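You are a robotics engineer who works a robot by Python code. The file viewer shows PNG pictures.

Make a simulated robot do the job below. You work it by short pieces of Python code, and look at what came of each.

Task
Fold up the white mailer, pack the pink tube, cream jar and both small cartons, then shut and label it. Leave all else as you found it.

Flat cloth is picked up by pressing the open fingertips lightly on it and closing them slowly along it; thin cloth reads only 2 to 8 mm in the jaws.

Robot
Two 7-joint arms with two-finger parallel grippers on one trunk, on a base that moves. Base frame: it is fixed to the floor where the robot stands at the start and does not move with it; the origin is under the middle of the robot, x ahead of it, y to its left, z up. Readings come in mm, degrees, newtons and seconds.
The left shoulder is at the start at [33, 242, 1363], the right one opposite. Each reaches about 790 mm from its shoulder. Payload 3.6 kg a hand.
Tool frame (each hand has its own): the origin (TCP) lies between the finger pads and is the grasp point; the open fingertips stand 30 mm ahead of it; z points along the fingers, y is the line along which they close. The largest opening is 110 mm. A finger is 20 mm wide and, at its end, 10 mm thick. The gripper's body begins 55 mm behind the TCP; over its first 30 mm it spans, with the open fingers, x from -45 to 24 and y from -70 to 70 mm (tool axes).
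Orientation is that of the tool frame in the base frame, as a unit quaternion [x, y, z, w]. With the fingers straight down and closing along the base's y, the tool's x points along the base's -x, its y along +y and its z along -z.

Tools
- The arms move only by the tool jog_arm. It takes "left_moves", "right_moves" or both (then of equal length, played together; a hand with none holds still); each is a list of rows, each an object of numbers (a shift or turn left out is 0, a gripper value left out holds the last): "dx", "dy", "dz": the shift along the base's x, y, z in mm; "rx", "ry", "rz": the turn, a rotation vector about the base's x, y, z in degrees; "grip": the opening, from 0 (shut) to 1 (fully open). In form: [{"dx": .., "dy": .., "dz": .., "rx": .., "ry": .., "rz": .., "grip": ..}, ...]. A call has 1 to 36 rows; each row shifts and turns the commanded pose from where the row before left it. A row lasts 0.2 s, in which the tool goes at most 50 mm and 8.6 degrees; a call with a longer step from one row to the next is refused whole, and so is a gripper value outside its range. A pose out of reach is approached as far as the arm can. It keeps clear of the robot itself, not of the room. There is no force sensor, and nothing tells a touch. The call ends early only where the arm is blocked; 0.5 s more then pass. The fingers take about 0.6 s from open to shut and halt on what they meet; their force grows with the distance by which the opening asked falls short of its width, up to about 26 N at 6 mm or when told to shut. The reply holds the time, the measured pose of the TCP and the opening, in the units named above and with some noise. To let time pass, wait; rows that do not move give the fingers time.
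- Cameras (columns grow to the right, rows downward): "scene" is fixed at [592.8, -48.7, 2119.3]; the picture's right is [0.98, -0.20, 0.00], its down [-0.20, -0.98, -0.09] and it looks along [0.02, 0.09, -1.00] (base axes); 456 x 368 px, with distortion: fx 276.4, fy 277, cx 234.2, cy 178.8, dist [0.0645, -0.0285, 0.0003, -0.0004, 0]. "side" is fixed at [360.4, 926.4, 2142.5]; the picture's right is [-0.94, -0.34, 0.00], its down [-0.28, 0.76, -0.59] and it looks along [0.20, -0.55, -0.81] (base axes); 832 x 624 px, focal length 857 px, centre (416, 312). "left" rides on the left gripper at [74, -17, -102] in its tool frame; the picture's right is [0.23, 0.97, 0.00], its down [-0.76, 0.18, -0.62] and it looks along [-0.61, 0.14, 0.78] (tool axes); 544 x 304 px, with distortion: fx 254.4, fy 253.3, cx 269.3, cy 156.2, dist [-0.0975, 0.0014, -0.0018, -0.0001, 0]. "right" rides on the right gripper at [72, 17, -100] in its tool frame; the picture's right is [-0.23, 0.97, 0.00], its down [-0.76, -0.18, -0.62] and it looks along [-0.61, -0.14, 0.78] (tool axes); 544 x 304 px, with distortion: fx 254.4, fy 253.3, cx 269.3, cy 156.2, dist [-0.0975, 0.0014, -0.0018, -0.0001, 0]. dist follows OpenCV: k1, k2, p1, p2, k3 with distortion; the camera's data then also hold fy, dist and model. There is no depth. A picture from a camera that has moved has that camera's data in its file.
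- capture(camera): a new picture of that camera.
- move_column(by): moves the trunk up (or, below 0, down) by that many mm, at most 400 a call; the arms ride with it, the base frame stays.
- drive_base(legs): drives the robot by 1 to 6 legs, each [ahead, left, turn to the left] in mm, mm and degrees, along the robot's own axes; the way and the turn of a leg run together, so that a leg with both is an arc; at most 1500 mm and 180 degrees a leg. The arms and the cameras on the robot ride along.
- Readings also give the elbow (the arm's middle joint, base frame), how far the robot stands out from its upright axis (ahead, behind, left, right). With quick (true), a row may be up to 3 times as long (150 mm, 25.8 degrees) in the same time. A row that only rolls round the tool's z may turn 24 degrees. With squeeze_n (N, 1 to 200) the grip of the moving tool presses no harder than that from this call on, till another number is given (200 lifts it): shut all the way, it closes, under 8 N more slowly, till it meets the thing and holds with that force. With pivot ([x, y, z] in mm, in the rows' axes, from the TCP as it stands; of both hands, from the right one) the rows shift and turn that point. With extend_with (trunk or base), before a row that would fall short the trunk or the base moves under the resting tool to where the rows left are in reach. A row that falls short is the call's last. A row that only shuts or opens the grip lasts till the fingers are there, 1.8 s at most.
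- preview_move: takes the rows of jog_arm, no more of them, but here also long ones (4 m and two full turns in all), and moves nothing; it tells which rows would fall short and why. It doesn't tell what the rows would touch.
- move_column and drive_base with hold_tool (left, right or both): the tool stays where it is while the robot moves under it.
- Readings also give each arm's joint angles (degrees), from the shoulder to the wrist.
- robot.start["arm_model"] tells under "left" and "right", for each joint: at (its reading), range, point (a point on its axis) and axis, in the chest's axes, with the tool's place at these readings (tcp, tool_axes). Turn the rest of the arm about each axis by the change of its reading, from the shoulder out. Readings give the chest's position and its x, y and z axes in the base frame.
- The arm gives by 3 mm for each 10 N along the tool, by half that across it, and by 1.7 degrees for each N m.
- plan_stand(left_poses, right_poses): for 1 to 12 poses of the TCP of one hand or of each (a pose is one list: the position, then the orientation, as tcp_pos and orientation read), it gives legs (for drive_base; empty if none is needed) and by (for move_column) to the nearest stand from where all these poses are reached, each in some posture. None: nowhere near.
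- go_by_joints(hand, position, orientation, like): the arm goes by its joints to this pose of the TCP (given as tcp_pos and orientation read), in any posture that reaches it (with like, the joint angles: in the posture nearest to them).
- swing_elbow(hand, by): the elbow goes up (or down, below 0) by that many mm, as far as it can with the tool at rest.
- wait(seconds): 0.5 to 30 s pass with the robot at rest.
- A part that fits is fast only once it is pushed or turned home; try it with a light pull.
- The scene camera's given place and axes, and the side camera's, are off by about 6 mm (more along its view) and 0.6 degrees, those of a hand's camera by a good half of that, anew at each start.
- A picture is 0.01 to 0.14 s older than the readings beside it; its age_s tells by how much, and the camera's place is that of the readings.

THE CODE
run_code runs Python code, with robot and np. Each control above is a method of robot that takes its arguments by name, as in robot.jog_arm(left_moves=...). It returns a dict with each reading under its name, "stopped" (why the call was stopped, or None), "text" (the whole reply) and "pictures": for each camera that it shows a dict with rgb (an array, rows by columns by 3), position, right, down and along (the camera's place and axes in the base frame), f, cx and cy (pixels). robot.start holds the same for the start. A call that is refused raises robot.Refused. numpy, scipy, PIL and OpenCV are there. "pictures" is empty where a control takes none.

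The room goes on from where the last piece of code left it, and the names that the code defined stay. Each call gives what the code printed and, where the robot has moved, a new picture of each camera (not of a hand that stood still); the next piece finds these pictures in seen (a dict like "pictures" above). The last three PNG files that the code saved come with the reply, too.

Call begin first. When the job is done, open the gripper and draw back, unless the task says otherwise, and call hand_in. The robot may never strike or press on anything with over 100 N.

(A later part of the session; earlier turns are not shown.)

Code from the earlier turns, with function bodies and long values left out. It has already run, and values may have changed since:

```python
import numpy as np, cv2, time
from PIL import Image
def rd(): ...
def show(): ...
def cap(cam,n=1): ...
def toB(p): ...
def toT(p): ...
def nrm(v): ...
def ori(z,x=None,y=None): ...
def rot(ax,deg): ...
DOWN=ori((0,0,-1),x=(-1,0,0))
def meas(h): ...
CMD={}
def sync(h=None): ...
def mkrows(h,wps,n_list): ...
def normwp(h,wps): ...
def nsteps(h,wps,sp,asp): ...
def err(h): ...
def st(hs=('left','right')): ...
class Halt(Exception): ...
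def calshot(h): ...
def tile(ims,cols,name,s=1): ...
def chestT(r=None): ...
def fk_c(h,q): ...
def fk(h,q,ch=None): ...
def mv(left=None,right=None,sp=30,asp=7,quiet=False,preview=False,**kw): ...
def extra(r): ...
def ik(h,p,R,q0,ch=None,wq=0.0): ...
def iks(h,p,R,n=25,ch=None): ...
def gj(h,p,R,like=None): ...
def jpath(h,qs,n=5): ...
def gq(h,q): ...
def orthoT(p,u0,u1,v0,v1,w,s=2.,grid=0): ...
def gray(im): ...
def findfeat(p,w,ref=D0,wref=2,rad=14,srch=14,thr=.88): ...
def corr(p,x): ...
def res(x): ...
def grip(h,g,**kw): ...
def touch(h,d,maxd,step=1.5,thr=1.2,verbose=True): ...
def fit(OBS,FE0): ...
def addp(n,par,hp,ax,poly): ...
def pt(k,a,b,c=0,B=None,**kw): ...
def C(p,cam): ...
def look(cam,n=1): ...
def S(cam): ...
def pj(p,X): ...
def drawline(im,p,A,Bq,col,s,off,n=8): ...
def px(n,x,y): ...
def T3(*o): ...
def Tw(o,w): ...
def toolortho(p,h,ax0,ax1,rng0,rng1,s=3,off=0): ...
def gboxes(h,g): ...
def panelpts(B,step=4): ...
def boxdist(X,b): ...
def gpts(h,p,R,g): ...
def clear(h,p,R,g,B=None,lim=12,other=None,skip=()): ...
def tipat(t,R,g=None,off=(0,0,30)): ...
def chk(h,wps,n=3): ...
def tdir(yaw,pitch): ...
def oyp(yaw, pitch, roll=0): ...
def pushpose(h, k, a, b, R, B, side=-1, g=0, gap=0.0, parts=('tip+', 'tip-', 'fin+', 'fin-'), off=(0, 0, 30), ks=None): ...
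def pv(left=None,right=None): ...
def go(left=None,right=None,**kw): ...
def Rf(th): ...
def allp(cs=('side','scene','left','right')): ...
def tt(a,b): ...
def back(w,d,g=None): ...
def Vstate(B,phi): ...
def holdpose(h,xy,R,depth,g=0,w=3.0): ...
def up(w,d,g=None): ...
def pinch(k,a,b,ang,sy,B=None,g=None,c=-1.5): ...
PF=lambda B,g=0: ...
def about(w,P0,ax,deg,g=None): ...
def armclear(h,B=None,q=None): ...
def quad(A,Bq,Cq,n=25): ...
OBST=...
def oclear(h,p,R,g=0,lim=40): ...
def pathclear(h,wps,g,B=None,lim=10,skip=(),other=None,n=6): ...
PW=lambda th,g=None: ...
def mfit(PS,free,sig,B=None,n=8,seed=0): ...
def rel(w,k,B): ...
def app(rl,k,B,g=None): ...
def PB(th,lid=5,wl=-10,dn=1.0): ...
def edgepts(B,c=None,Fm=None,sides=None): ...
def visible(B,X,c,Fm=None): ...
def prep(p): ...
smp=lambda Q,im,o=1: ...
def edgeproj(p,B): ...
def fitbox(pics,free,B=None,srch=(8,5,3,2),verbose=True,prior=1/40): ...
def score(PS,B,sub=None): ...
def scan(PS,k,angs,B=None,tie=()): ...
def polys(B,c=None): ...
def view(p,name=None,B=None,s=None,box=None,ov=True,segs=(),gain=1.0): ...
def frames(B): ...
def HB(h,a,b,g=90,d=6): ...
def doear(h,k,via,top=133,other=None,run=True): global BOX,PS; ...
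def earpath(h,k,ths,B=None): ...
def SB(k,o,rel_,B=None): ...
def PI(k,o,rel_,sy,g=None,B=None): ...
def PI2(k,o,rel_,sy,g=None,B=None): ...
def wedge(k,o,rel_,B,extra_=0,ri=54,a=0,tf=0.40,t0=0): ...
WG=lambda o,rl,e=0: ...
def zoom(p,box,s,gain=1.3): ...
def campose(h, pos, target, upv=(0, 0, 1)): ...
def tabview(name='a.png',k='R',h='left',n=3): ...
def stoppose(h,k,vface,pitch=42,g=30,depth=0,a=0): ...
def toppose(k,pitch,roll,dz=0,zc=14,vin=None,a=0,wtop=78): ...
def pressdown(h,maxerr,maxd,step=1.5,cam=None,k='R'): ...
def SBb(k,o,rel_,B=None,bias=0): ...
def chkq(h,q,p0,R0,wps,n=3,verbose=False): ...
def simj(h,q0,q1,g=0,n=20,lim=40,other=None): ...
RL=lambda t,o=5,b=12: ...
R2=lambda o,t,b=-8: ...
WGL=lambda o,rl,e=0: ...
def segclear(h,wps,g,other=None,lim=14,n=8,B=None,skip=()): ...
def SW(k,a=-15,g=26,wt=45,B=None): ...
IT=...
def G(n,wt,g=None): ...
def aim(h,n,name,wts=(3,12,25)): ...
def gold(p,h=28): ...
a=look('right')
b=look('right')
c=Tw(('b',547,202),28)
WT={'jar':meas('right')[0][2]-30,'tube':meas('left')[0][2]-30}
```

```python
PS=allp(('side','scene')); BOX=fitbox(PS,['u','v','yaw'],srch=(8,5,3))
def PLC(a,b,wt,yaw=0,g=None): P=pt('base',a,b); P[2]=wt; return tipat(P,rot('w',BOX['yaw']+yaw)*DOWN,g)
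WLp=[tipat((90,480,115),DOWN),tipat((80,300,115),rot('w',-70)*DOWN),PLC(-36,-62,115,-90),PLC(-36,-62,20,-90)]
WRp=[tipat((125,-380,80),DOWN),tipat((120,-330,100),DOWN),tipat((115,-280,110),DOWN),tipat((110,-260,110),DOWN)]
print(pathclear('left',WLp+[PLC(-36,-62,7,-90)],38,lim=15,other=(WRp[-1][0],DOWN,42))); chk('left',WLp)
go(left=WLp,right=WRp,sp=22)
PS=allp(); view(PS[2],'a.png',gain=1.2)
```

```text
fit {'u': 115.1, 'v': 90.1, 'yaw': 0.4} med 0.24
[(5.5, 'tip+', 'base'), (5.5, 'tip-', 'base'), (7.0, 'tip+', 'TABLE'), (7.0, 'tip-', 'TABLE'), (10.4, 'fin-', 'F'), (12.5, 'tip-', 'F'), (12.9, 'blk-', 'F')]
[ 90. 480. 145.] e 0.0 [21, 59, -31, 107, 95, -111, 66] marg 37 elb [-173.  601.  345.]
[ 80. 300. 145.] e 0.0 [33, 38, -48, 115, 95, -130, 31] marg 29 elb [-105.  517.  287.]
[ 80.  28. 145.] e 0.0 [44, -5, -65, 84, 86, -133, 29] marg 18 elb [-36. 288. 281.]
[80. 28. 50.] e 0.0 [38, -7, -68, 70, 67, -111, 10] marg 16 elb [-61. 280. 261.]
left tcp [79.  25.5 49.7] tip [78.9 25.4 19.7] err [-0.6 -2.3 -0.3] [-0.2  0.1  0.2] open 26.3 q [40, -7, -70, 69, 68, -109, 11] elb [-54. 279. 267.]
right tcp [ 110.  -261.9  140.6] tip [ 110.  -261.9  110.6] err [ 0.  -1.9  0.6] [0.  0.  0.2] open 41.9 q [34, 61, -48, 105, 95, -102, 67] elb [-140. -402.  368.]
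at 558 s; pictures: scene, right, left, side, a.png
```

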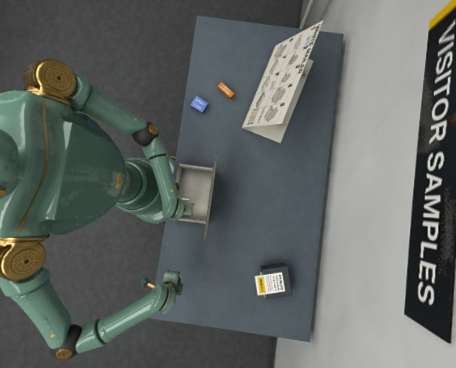

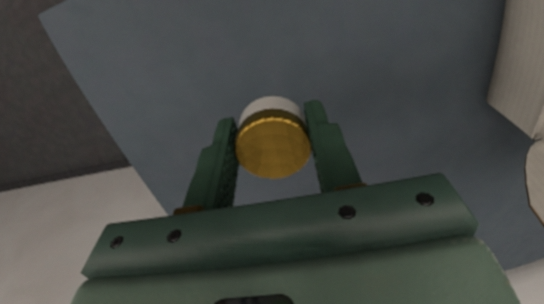

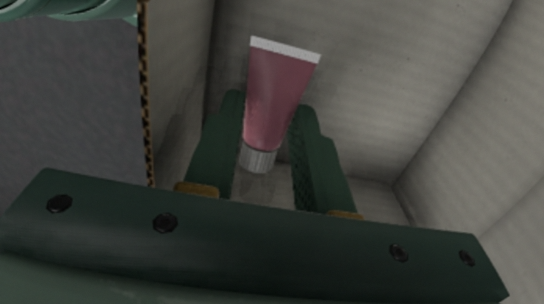

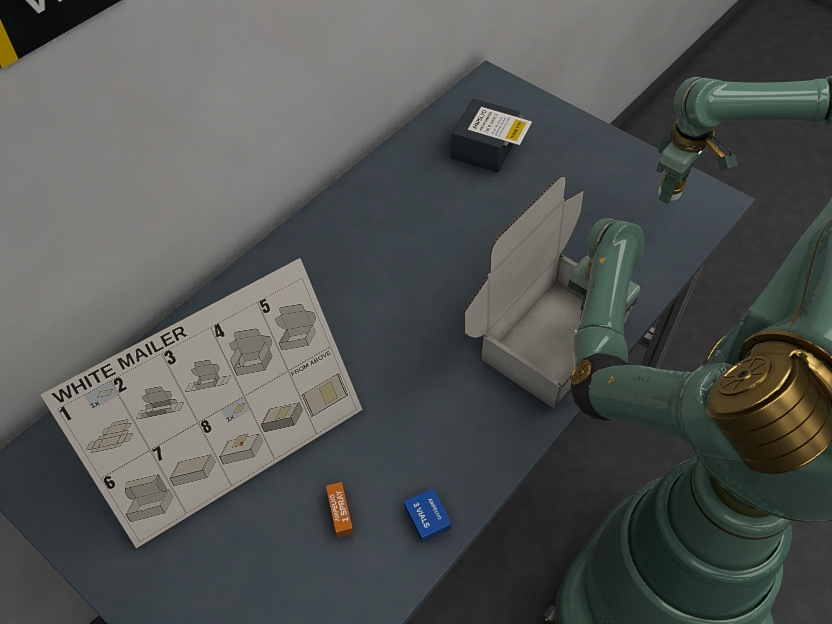

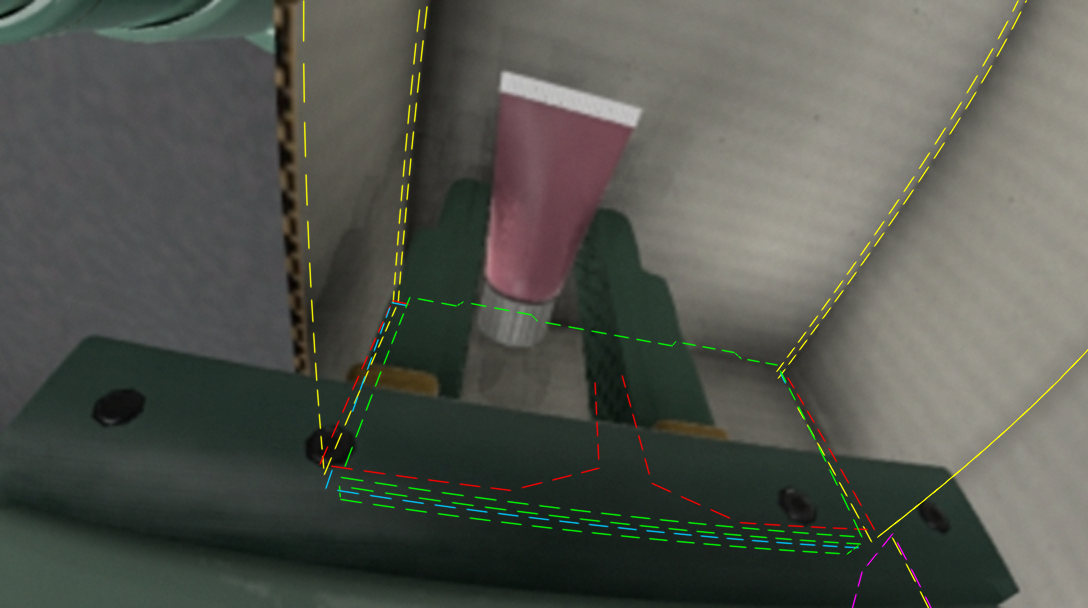

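```python
go(left=[PLC(-36,-61,6.7,-90)],sp=5); print(grip('left',36))
go(left=[PLC(-36,-61,115,-90)],sp=15,quiet=True)
go(left=[tipat((80,300,115),rot('w',-70)*DOWN,50),G('orange',100,50),G('orange',45,50)],quiet=True)
WRp=[PLC(10,-150,115),PLC(26,-60,115),PLC(26,-60,20)]
print(pathclear('right',WRp+[PLC(26,-60,6.5)],54,lim=15))
go(right=WRp,sp=20)
PS=allp(); view(PS[3],'b.png',gain=1.2); aim('left','orange','a.png',(22,))
```

```text
left tcp [79.1 26.4 36.1] tip [79.  26.3  6.1] err [-0.5 -2.4 -0.6] [-0.2  0.1  0.2] open 26.3 q [39, -7, -70, 66, 66, -106, 8] elb [-57. 279. 263.]
36.0
[(5.0, 'tip+', 'base'), (5.0, 'tip-', 'base'), (6.5, 'tip+', 'TABLE'), (6.5, 'tip-', 'TABLE'), (11.5, 'blk-', 'iR'), (11.5, 'blk-', 'rR'), (11.5, 'fin-', 'iR'), (12.2, 'fin-', 'rR'), (13.9, 'mot', 'lid'), (14.5, 'tip-', 'iR'), (14.8, 'fin-', 'eBR')]
right tcp [141.5  29.8  49.6] tip [141.5  29.8  19.6] err [-0.  -0.5 -0.4] [ 0.  -0.1 -0.2] open 41.9 q [43, 15, -67, 80, 76, -105, 89] elb [ -34. -196.  277.]
at 571 s; pictures: scene, right, left, side, b.png, a.png
```

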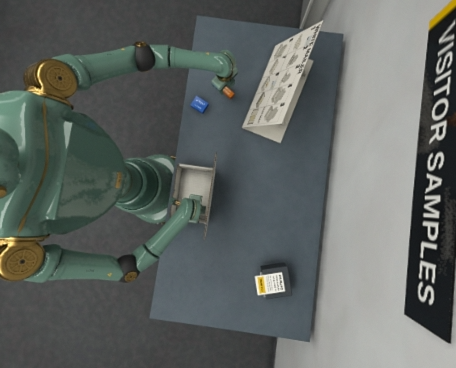

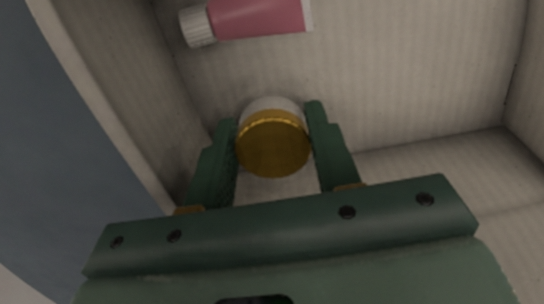

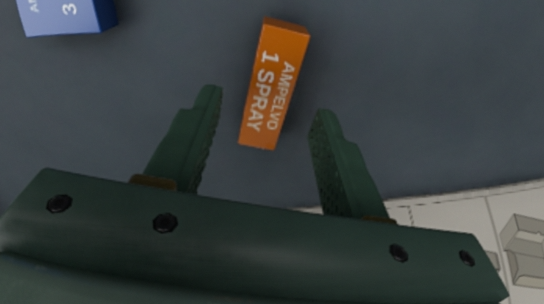

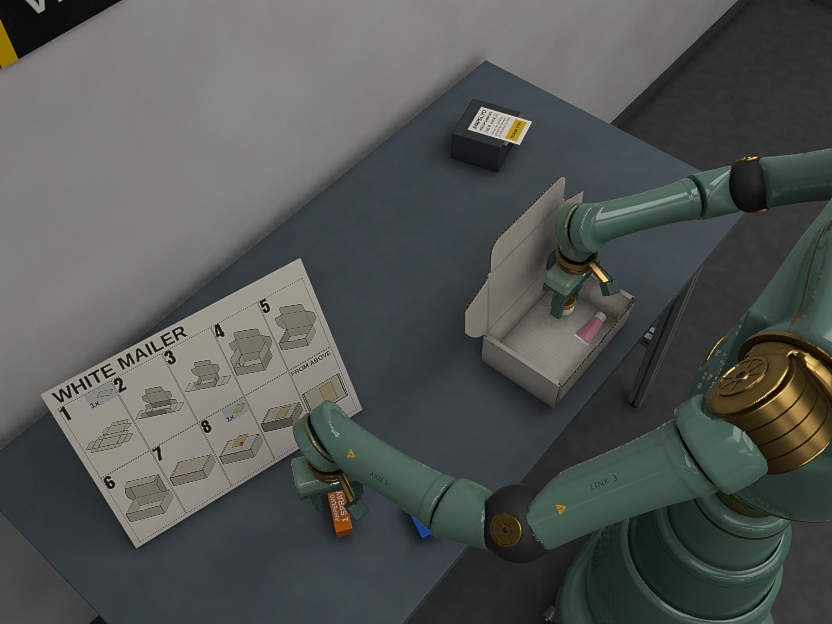

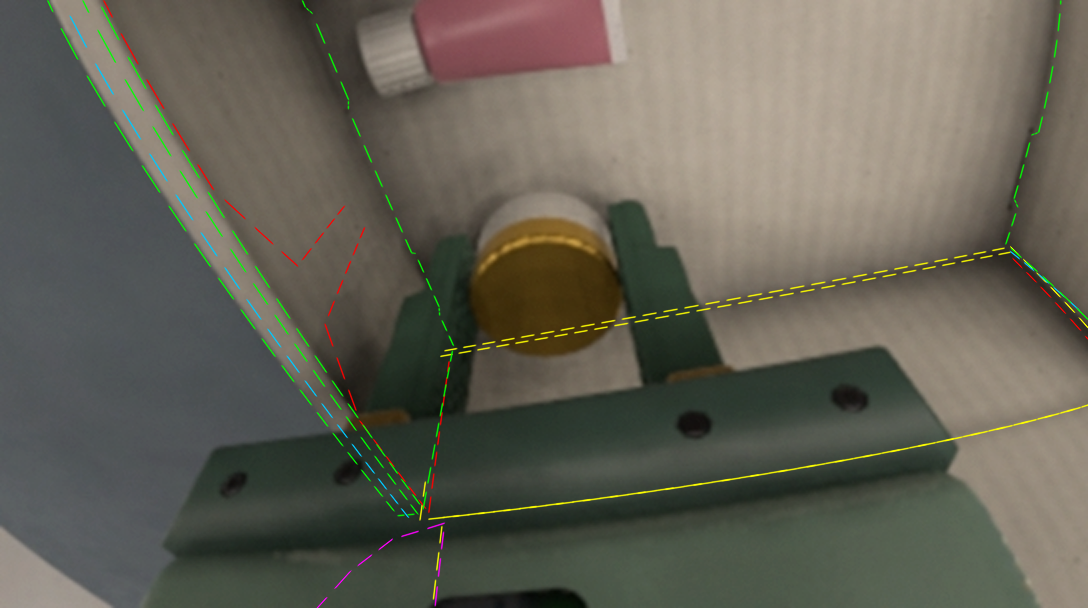

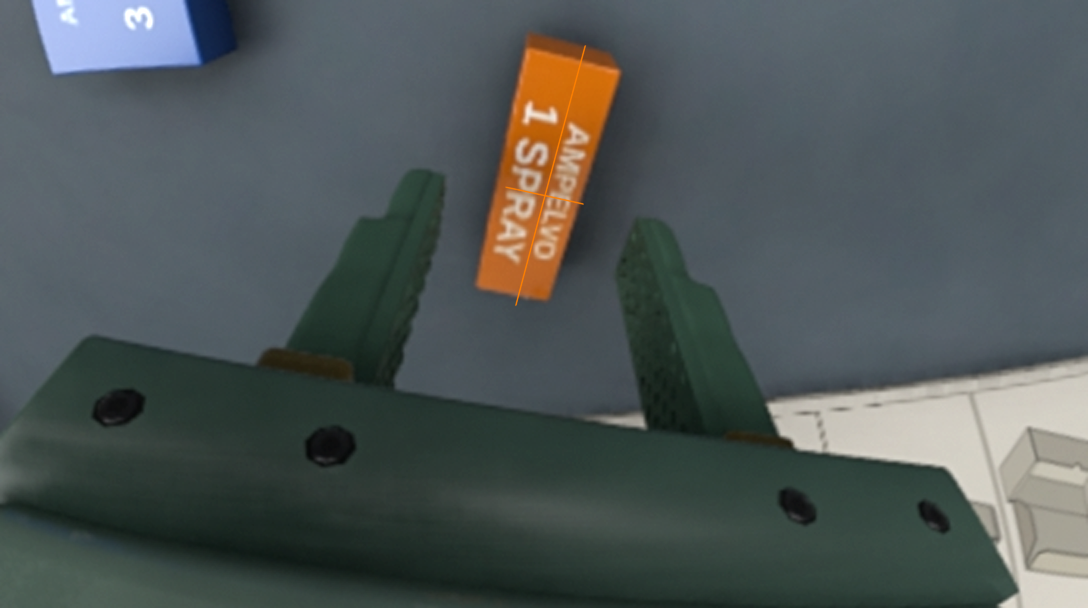

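```python
go(right=[PLC(26,-60,6.6)],sp=5); print(grip('right',54))
go(right=[PLC(26,-60,60),PLC(10,-60,115)],sp=15,quiet=True); go(right=[tipat((70,-180,130),DOWN)],quiet=True)
IT['orange']['c']=IT['orange']['c']+rot('w',-35).apply([0,-1,0])[:2]
go(left=[G('orange',4,50)],sp=10); aim('left','orange','a.png',(22,))
print('orange',grip('left',0,squeeze_n=9)); WT['orange']=meas('left')[0][2]-30
go(left=[G('orange',60),tipat((150,560,115),rot('w',-25)*DOWN)],sp=15)
view(look('left'),'b.png',ov=False,gain=1.3)
```

```text
right tcp [142.1  30.   37.9] tip [142.2  30.    7.9] err [ 0.6 -0.3  1.3] [ 0.  -0.1 -0.4] open 41.9 q [43, 15, -67, 77, 74, -102, 87] elb [ -37. -194.  276.]
53.9
left tcp [190.9 580.8  33.7] tip [191.  580.7   3.7] err [ 0.5 -2.4 -0.3] [-0.1 -0.2  0.1] open 50.2 q [39, 37, -29, 47, 74, -91, -16] elb [-80. 516. 310.]
orange 25.3
left tcp [148.4 558.  145.3] tip [148.5 558.1 115.3] err [-1.6 -2.   0.3] [ 0.1 -0.1  0.1] open 25.2 q [29, 52, -25, 84, 94, -114, 22] elb [-143.  583.  338.]
at 582 s; pictures: scene, right, left, side, a.png, b.png
```

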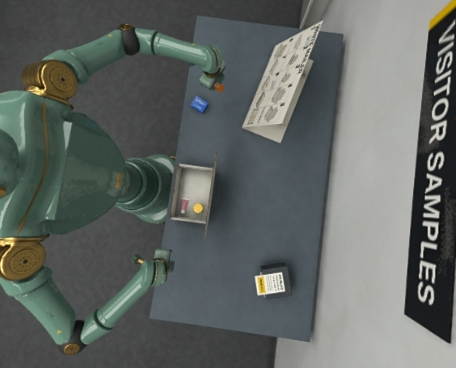

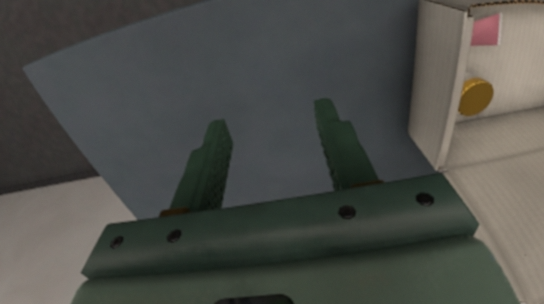

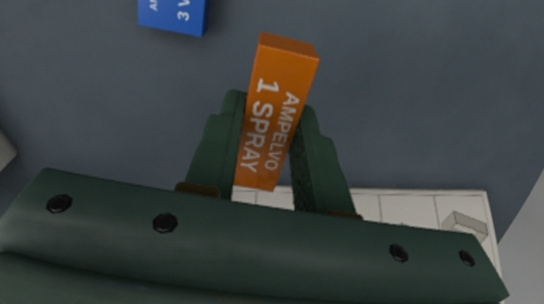

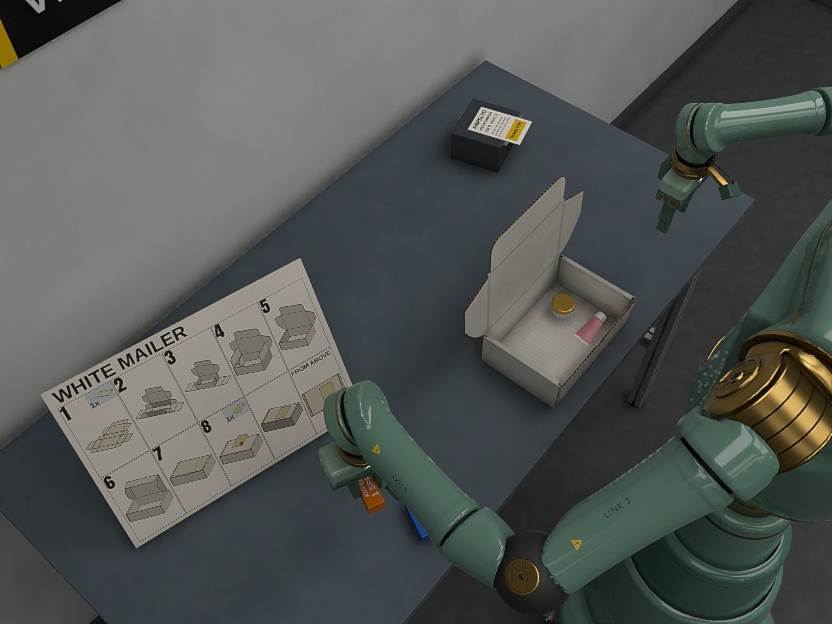

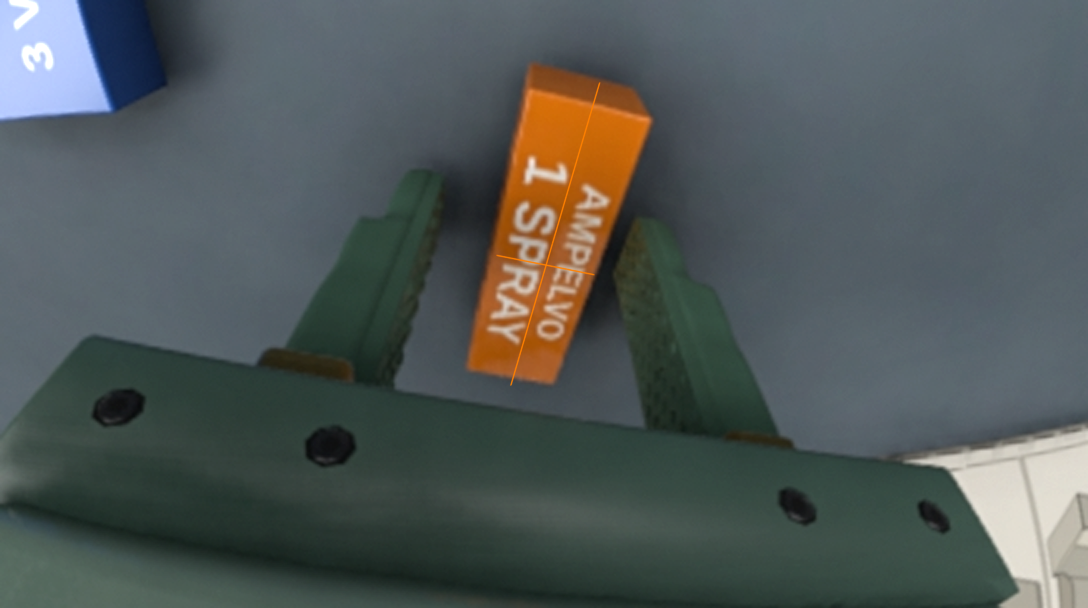

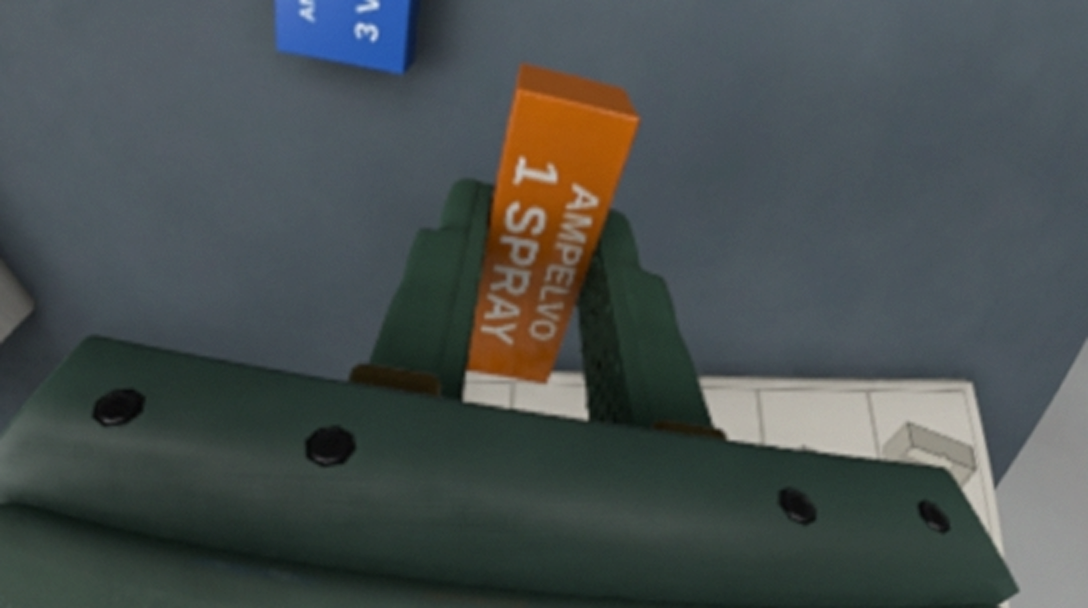

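```python
WLp=[tipat((100,330,118),DOWN),PLC(8,0,118),PLC(8,0,42)]
print(pathclear('left',WLp+[PLC(8,0,7)],36,lim=15,other=(*meas('right'),54)))
go(left=WLp,sp=22); view(look('left'),'a.png',gain=1.2)
go(left=[PLC(8,0,WT['orange']+3.4)],sp=6); print(grip('left',35))
go(left=[PLC(8,0,115)],sp=15,quiet=True)
go(left=[tipat((90,330,115),DOWN,76),G('blue',90,76),G('blue',40,76)],quiet=True)
aim('left','blue','b.png',(20,))
```

```text
[(5.5, 'tip+', 'base'), (5.5, 'tip-', 'base'), (7.0, 'tip+', 'TABLE'), (7.0, 'tip-', 'TABLE')]
left tcp [123.1  88.5  72.7] tip [123.1  88.5  42.7] err [ 0.  -1.7  0.7] [ 0.  0. -0.] open 25.2 q [42, 1, -63, 75, 73, -114, 97] elb [-45. 325. 269.]
left tcp [123.4  89.3  37.9] tip [123.4  89.3   7.9] err [ 0.3 -0.9  1. ] [ 0.  0. -0.] open 25.2 q [40, 0, -64, 68, 67, -106, 90] elb [-49. 316. 266.]
35.2
at 596 s; pictures: scene, left, side, a.png, b.png
```

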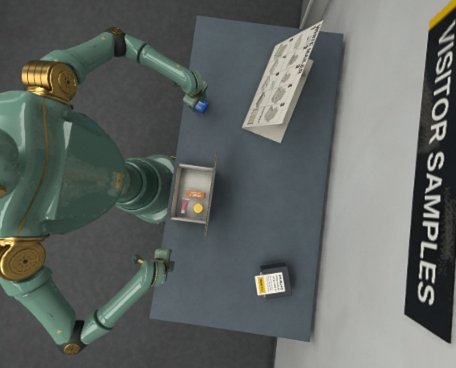

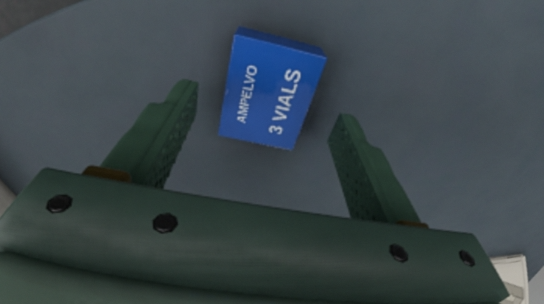

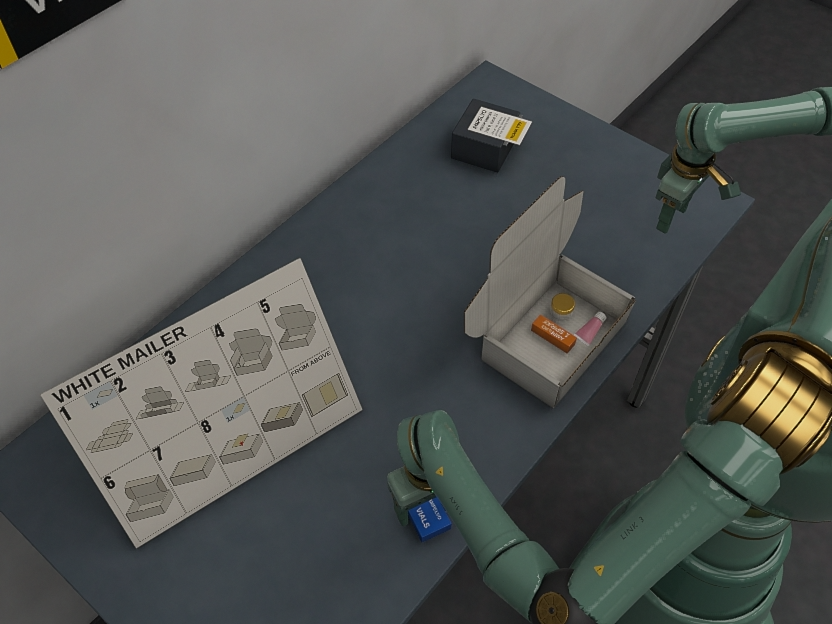

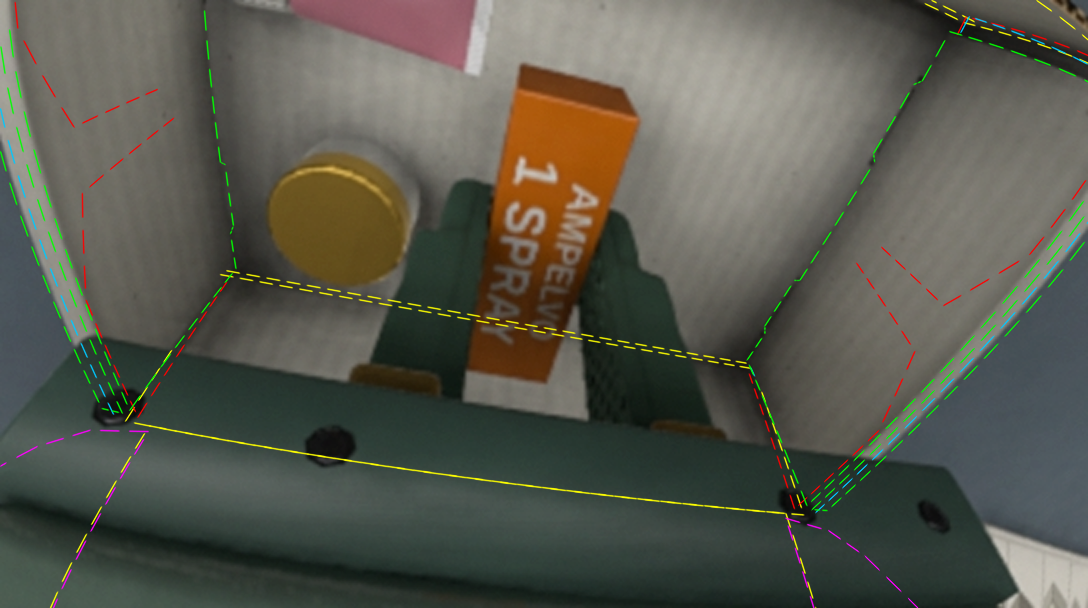

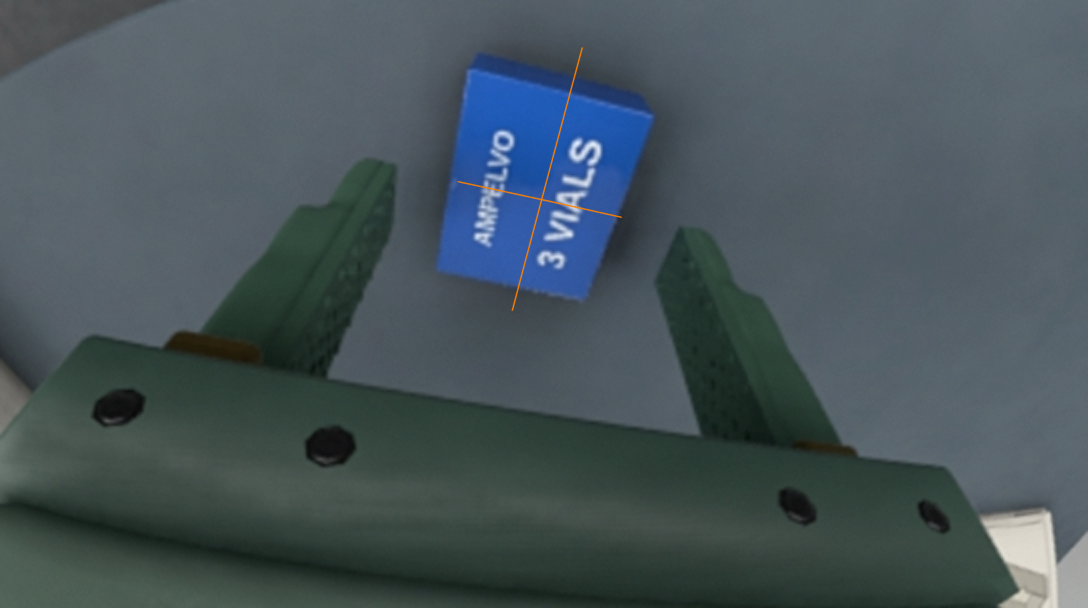

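```python
IT['blue']['c']=IT['blue']['c']+rot('w',-24).apply([1,-0.5,0])[:2]
go(left=[G('blue',4,76)],sp=10); print('blue',grip('left',0,squeeze_n=10)); WT['blue']=meas('left')[0][2]-30
go(left=[G('blue',50)],sp=12,quiet=True)
WLp=[tipat((95,380,118),DOWN),PLC(6,59,118),PLC(6,59,38)]
print(pathclear('left',WLp+[PLC(6,59,7)],62,lim=15,other=(*meas('right'),54)))
go(left=WLp,sp=20); view(look('left'),'a.png',gain=1.2)
```

```text
left tcp [ 78.1 498.7  33.1] tip [ 78.  498.7   3.1] err [-0.6 -2.  -0.9] [0.  0.1 0.2] open 75.2 q [11, 48, -27, 91, 77, -96, 24] elb [-195.  565.  293.]
blue 51.5
[(5.5, 'tip+', 'base'), (5.5, 'tip-', 'base'), (7.0, 'tip+', 'TABLE'), (7.0, 'tip-', 'TABLE'), (8.5, 'fin+', 'iL'), (9.0, 'blk+', 'iL'), (9.0, 'blk+', 'rL'), (9.2, 'fin+', 'rL'), (11.5, 'tip+', 'iL'), (11.8, 'fin+', 'eBL'), (11.9, 'fin+', 'eFL'), (12.7, 'tip+', 'rL'), (26, 'tip+', 'blue')]
left tcp [121.6 146.8  67. ] tip [121.6 146.8  37. ] err [ 0.9 -2.3 -1. ] [ 0.  -0.1 -0. ] open 51.5 q [37, 10, -58, 84, 73, -118, 94] elb [-63. 374. 253.]
at 605 s; pictures: scene, left, side, a.png
```

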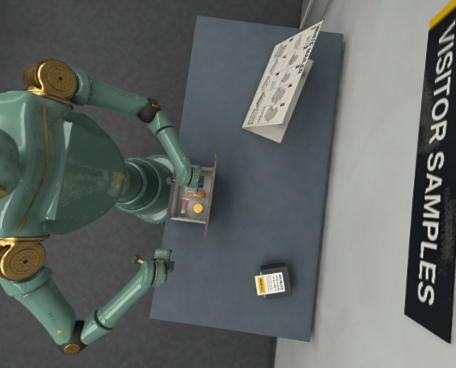

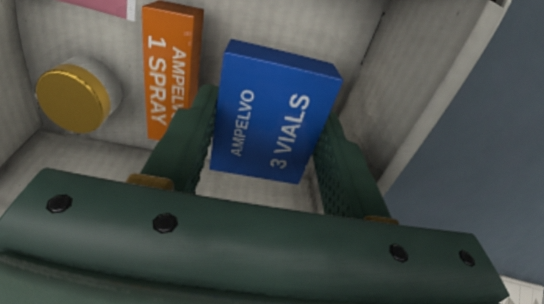

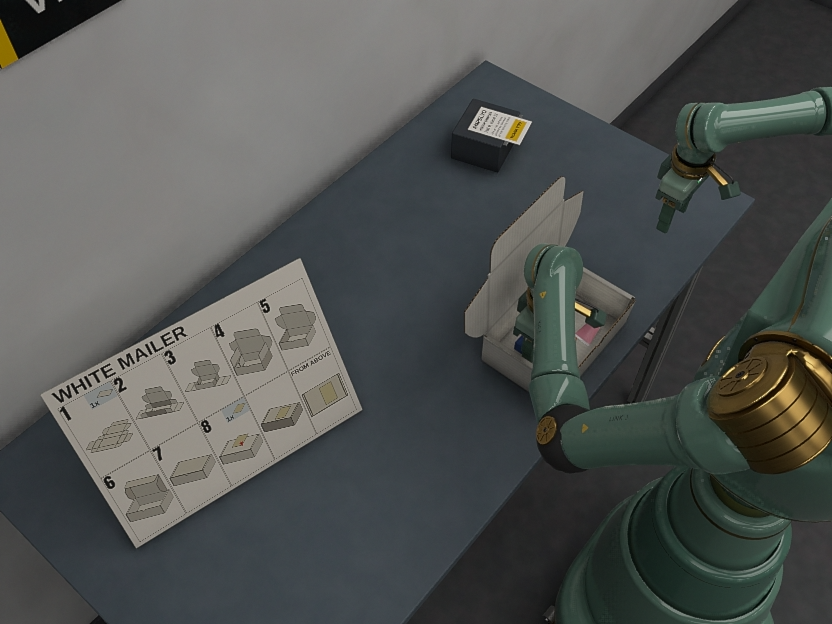

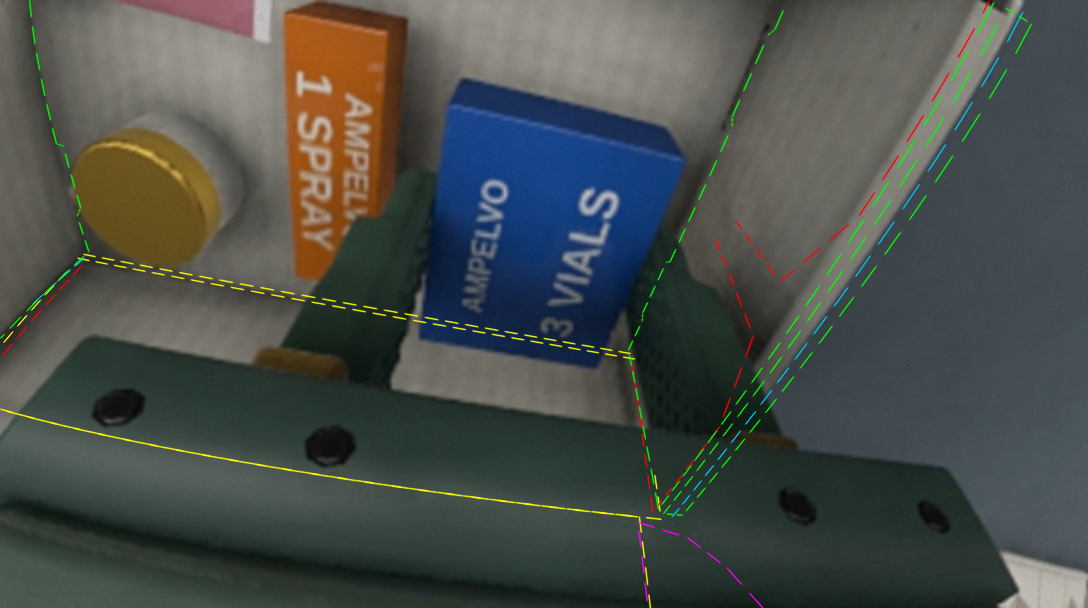

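```python
go(left=[PLC(6,59,WT['blue']+3.4)],sp=6); print(grip('left',60,squeeze_n=200)); grip('right',54,squeeze_n=200)
go(left=[PLC(6,59,50)],sp=10,quiet=True); go(left=[PLC(12,10,60)],sp=15,quiet=True)
p=look('left',4); view(p,'a.png',ov=False,gain=1.3)
im1=tabview(None,'L','left',4)[1]; im2=tabview(None,'R','left',4)[1]; Image.fromarray(np.vstack([im1,im2])).save('b.png')
del OBST['jar'],OBST['blue']
```

```text
left tcp [120.6 146.2  36.7] tip [120.7 146.2   6.7] err [ 0.  -3.   0.2] [ 0.  -0.1 -0. ] open 51.5 q [35, 9, -59, 78, 68, -110, 88] elb [-69. 366. 250.]
59.5
code78:11: RuntimeWarning: divide by zero encountered in scalar divide
  im=np.clip(im*(200/np.percentile(im,90)),0,255).astype(np.uint8)
code78:11: RuntimeWarning: invalid value encountered in multiply
  im=np.clip(im*(200/np.percentile(im,90)),0,255).astype(np.uint8)
code78:11: RuntimeWarning: invalid value encountered in cast
  im=np.clip(im*(200/np.percentile(im,90)),0,255).astype(np.uint8)
at 610 s; pictures: scene, left, side, a.png, b.png
```

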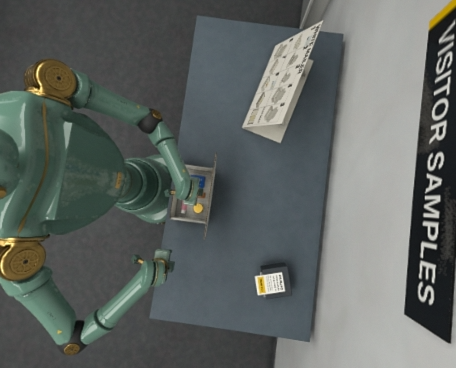

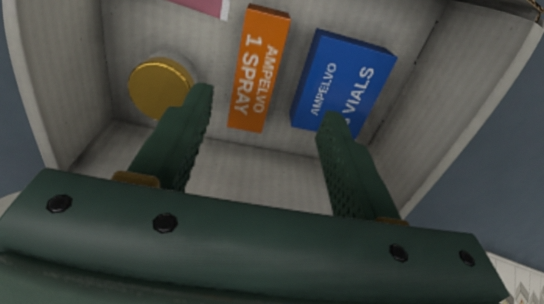

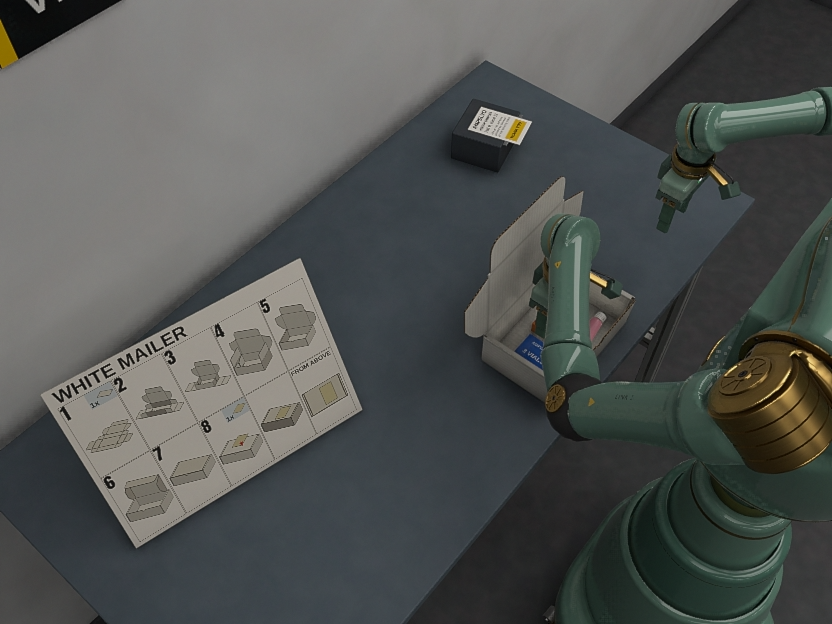

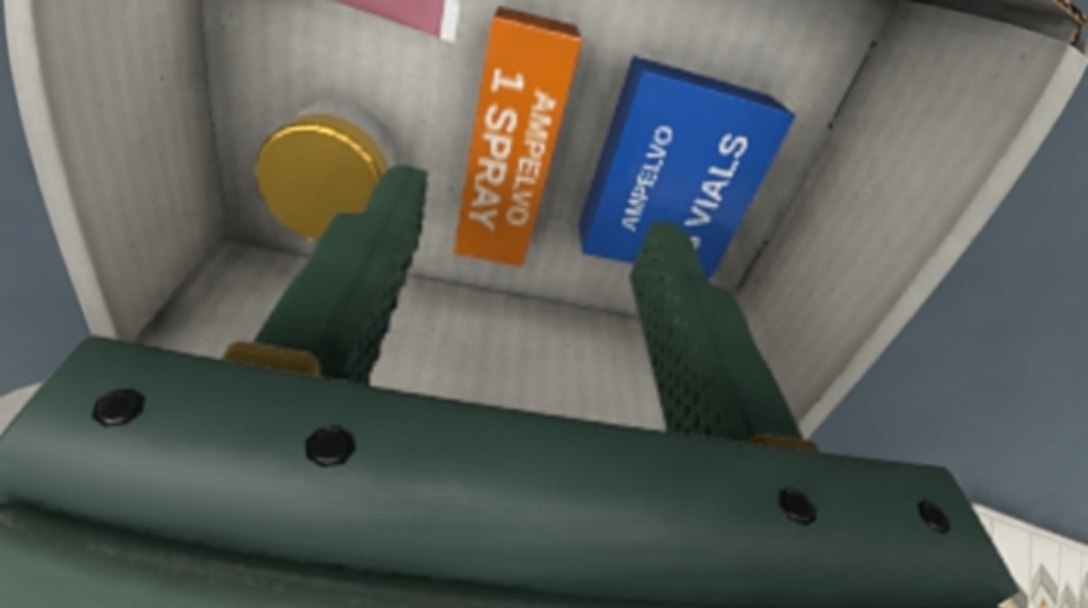

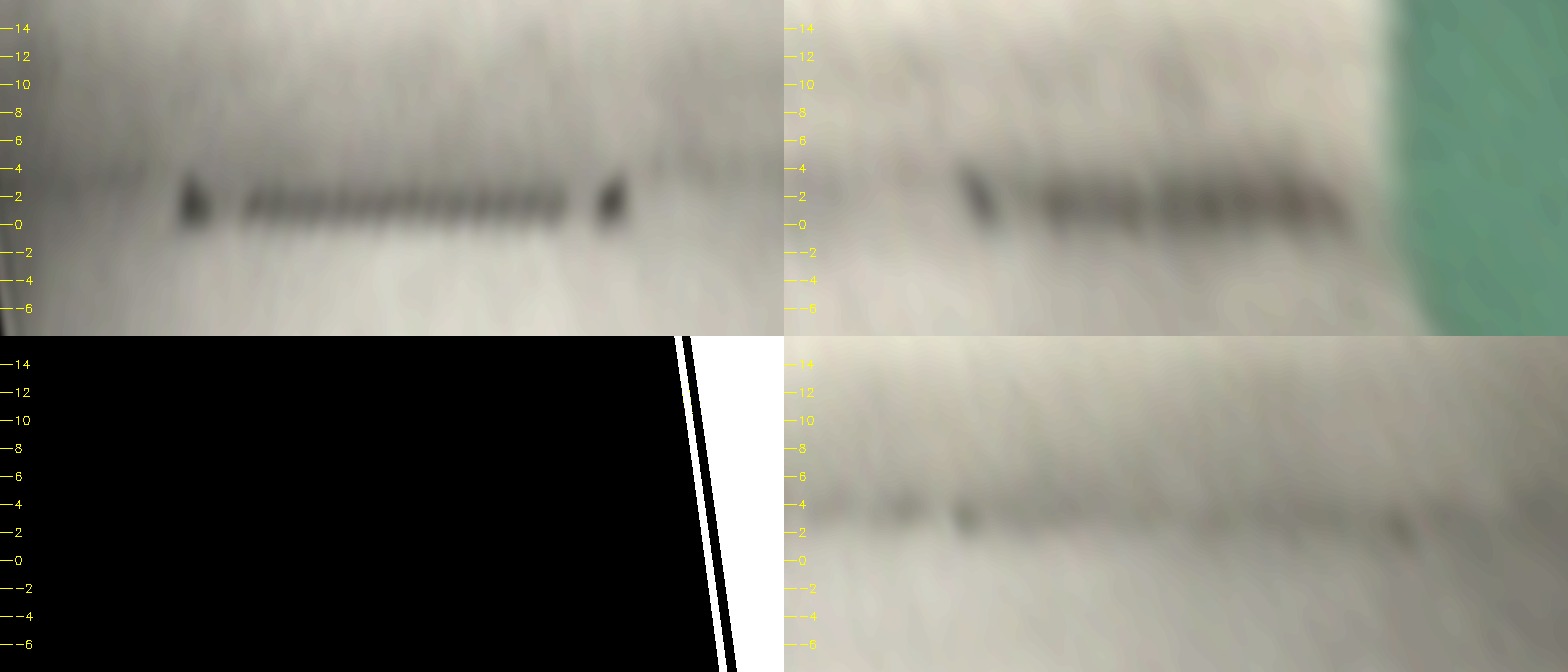

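```python
vin=pt('base',0,111.8)[1]
WLp=[PLC(0,60,120),tipat((105,260,135),DOWN,0),tipat((105,270,135),oyp(-90,85),0),tipat((112,250,125),oyp(-90,55),0),toppose('L',25,0,25,vin=vin),toppose('L',25,0,4,vin=vin)]
print(pathclear('left',WLp,60,lim=12)); chk('left',WLp)
go(left=WLp,quiet=True)
WRp=[tipat((80,-150,140),oyp(90,80),50),tipat((108,60,115),oyp(90,62)),tipat((110,120,70),oyp(90,60))]
print(pathclear('right',WRp,50,lim=15,other=(*meas('left'),0)))
go(right=WRp)
p,im=tabview('b.png','L','right',4); view(p,'a.png',ov=False,gain=1.3)
```

```text
[(5.5, 'tip+', 'iL'), (5.5, 'tip+', 'rL'), (5.5, 'tip-', 'iL'), (5.5, 'tip-', 'rL'), (8.4, 'tip+', 'oL'), (8.4, 'tip-', 'oL')]
[115. 150. 150.] e 0.0 [41, 12, -55, 96, 92, -138, 113] marg 26 elb [-44. 382. 272.]
[105. 260. 165.] e 0.0 [37, 29, -48, 109, 100, -139, 108] marg 25 elb [-74. 475. 282.]
[105. 273. 165.] e 0.0 [29, 26, -35, 111, 100, -143, 12] marg 21 elb [-103.  465.  257.]
[112. 267. 150.] e 0.0 [15, 19, -11, 104, 100, -124, -21] marg 40 elb [-158.  438.  220.]
[115. 210. 118.] e 0.0 [11, 6, 0, 86, 108, -114, -48] marg 29 elb [-176.  374.  201.]
[115. 210.  97.] e 0.0 [11, 5, 1, 82, 106, -113, -53] marg 28 elb [-175.  368.  201.]
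[]
right tcp [108.3 104.2  95. ] tip [108.2 119.3  69. ] err [-1.7 -0.8 -1. ] [0.1 0.1 0.2] open 50.0 q [31, 16, -52, 92, 78, -89, -14] elb [ -85. -206.  247.]
at 622 s; pictures: scene, right, left, side, b.png, a.png
```

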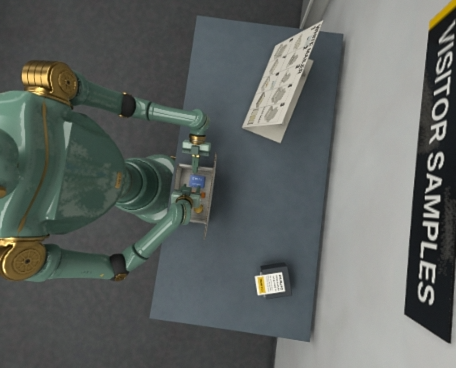

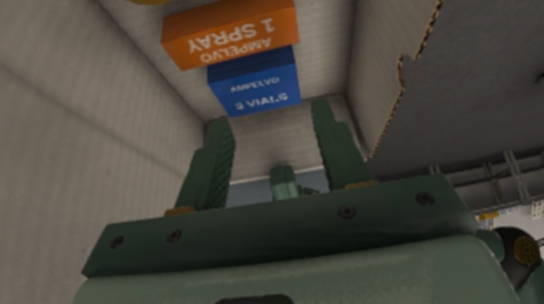

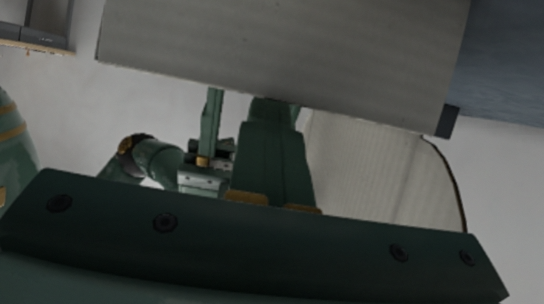

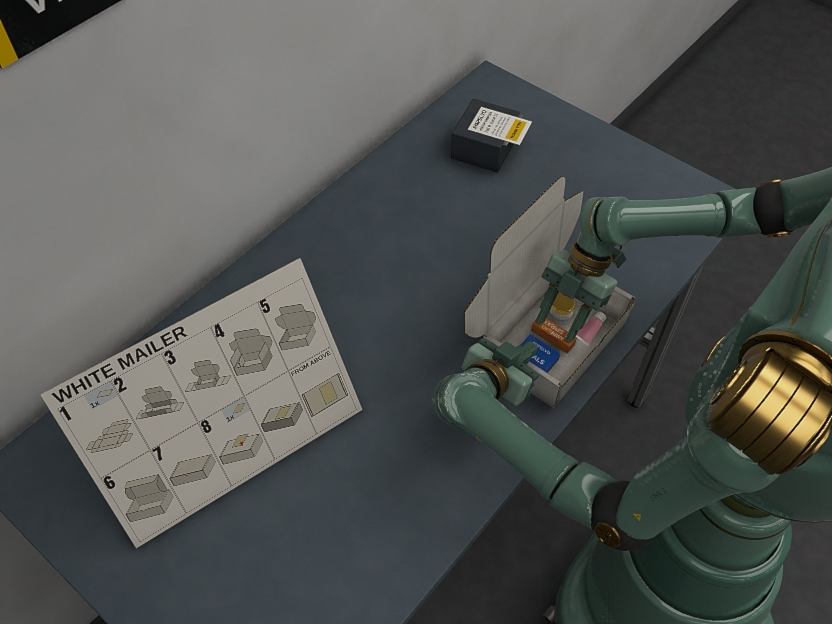

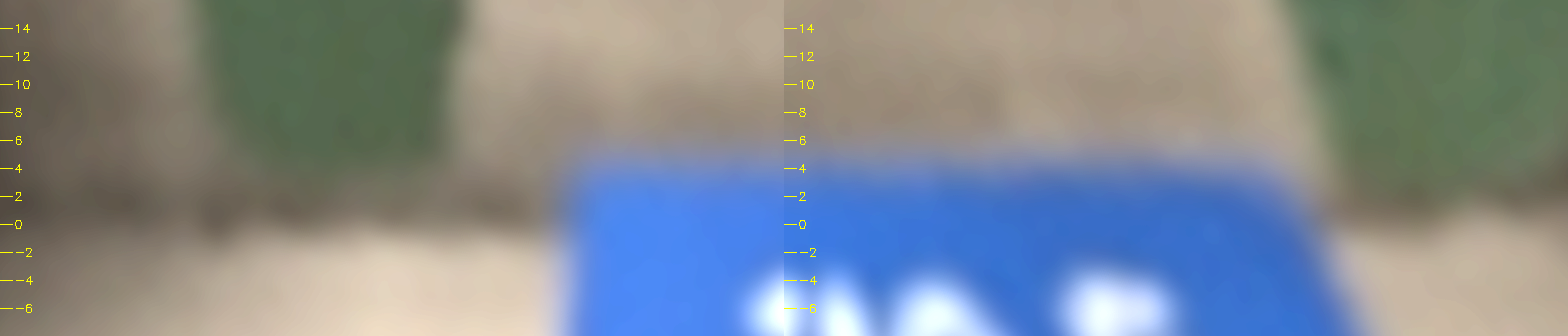

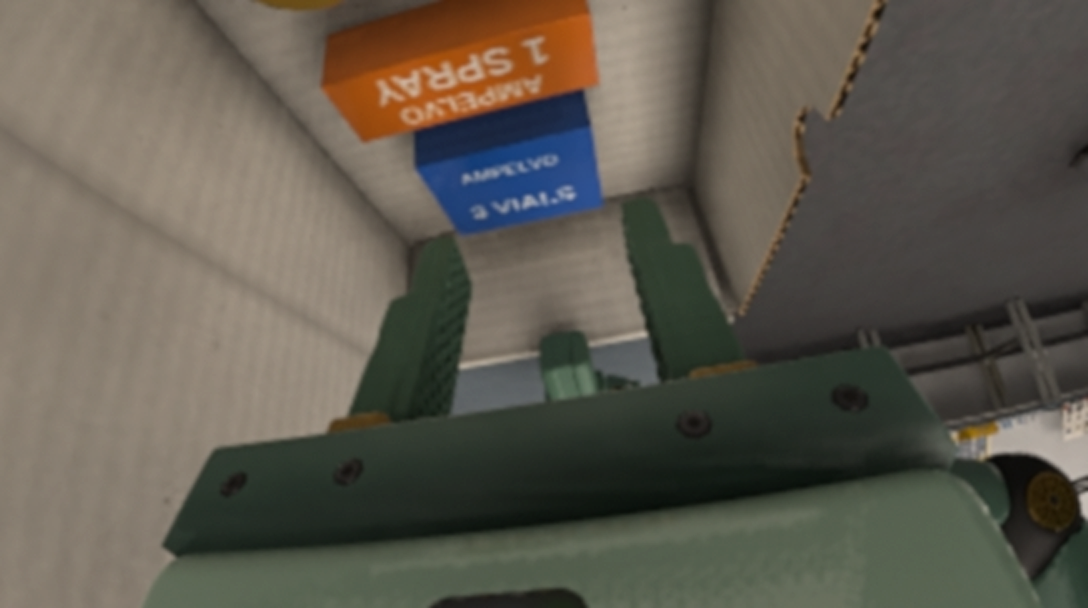

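```python
grip('right',0)
ims=[tabview(None,'L','right',2)[1][110:290:2,::2]]
ims+=pressdown('left',10.2,24,1.5,'right','L')
p0,R=CMD['left']
for dz in (5,9,12,30):
    mv(left=[(p0+[0,0,dz],R)],quiet=True,sp=5); print(dz,meas('left')[0].round(1),err('left')[0].round(1))
ims.append(tabview(None,'L','right',2)[1][110:290:2,::2])
Image.fromarray(np.vstack(ims)).save('a.png')
```

```text
1 meas [115.6 206.9  94.5] err [ 0.6 -3.5 -1. ]
2 meas [114.6 208.2  93.3] err [-0.4 -2.1 -0.7]
3 meas [115.  207.9  90.5] err [-0.  -2.4 -2. ]
4 meas [114.4 207.6  91.2] err [-0.6 -2.7  0.2]
5 meas [114.7 207.3  90.9] err [-0.3 -3.   1.4]
6 meas [114.7 207.4  90.8] err [-0.3 -2.9  2.8]
7 meas [113.4 207.   89.3] err [-1.6 -3.3  2.8]
8 meas [113.4 207.   89.1] err [-1.6 -3.3  4.1]
9 meas [113.4 206.9  88.9] err [-1.6 -3.5  5.4]
10 meas [114.4 206.2  87.9] err [-0.6 -4.2  5.9]
11 meas [114.6 206.3  87.4] err [-0.4 -4.1  6.9]
12 meas [114.6 206.4  87.3] err [-0.5 -4.   8.3]
13 meas [114.6 206.2  87.2] err [-0.4 -4.2  9.7]
14 meas [114.9 205.9  86.9] err [-0.1 -4.5 10.9]
5 [115.  206.1  87. ] [-0.  -4.2  6. ]
9 [115.1 206.2  87.1] [ 0.1 -4.2  2.1]
12 [114.5 208.   88.1] [-0.5 -2.4  0.1]
30 [113.7 207.7 105.5] [-1.3 -2.7 -0.5]
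at 632 s; pictures: scene, right, left, side, a.png
```

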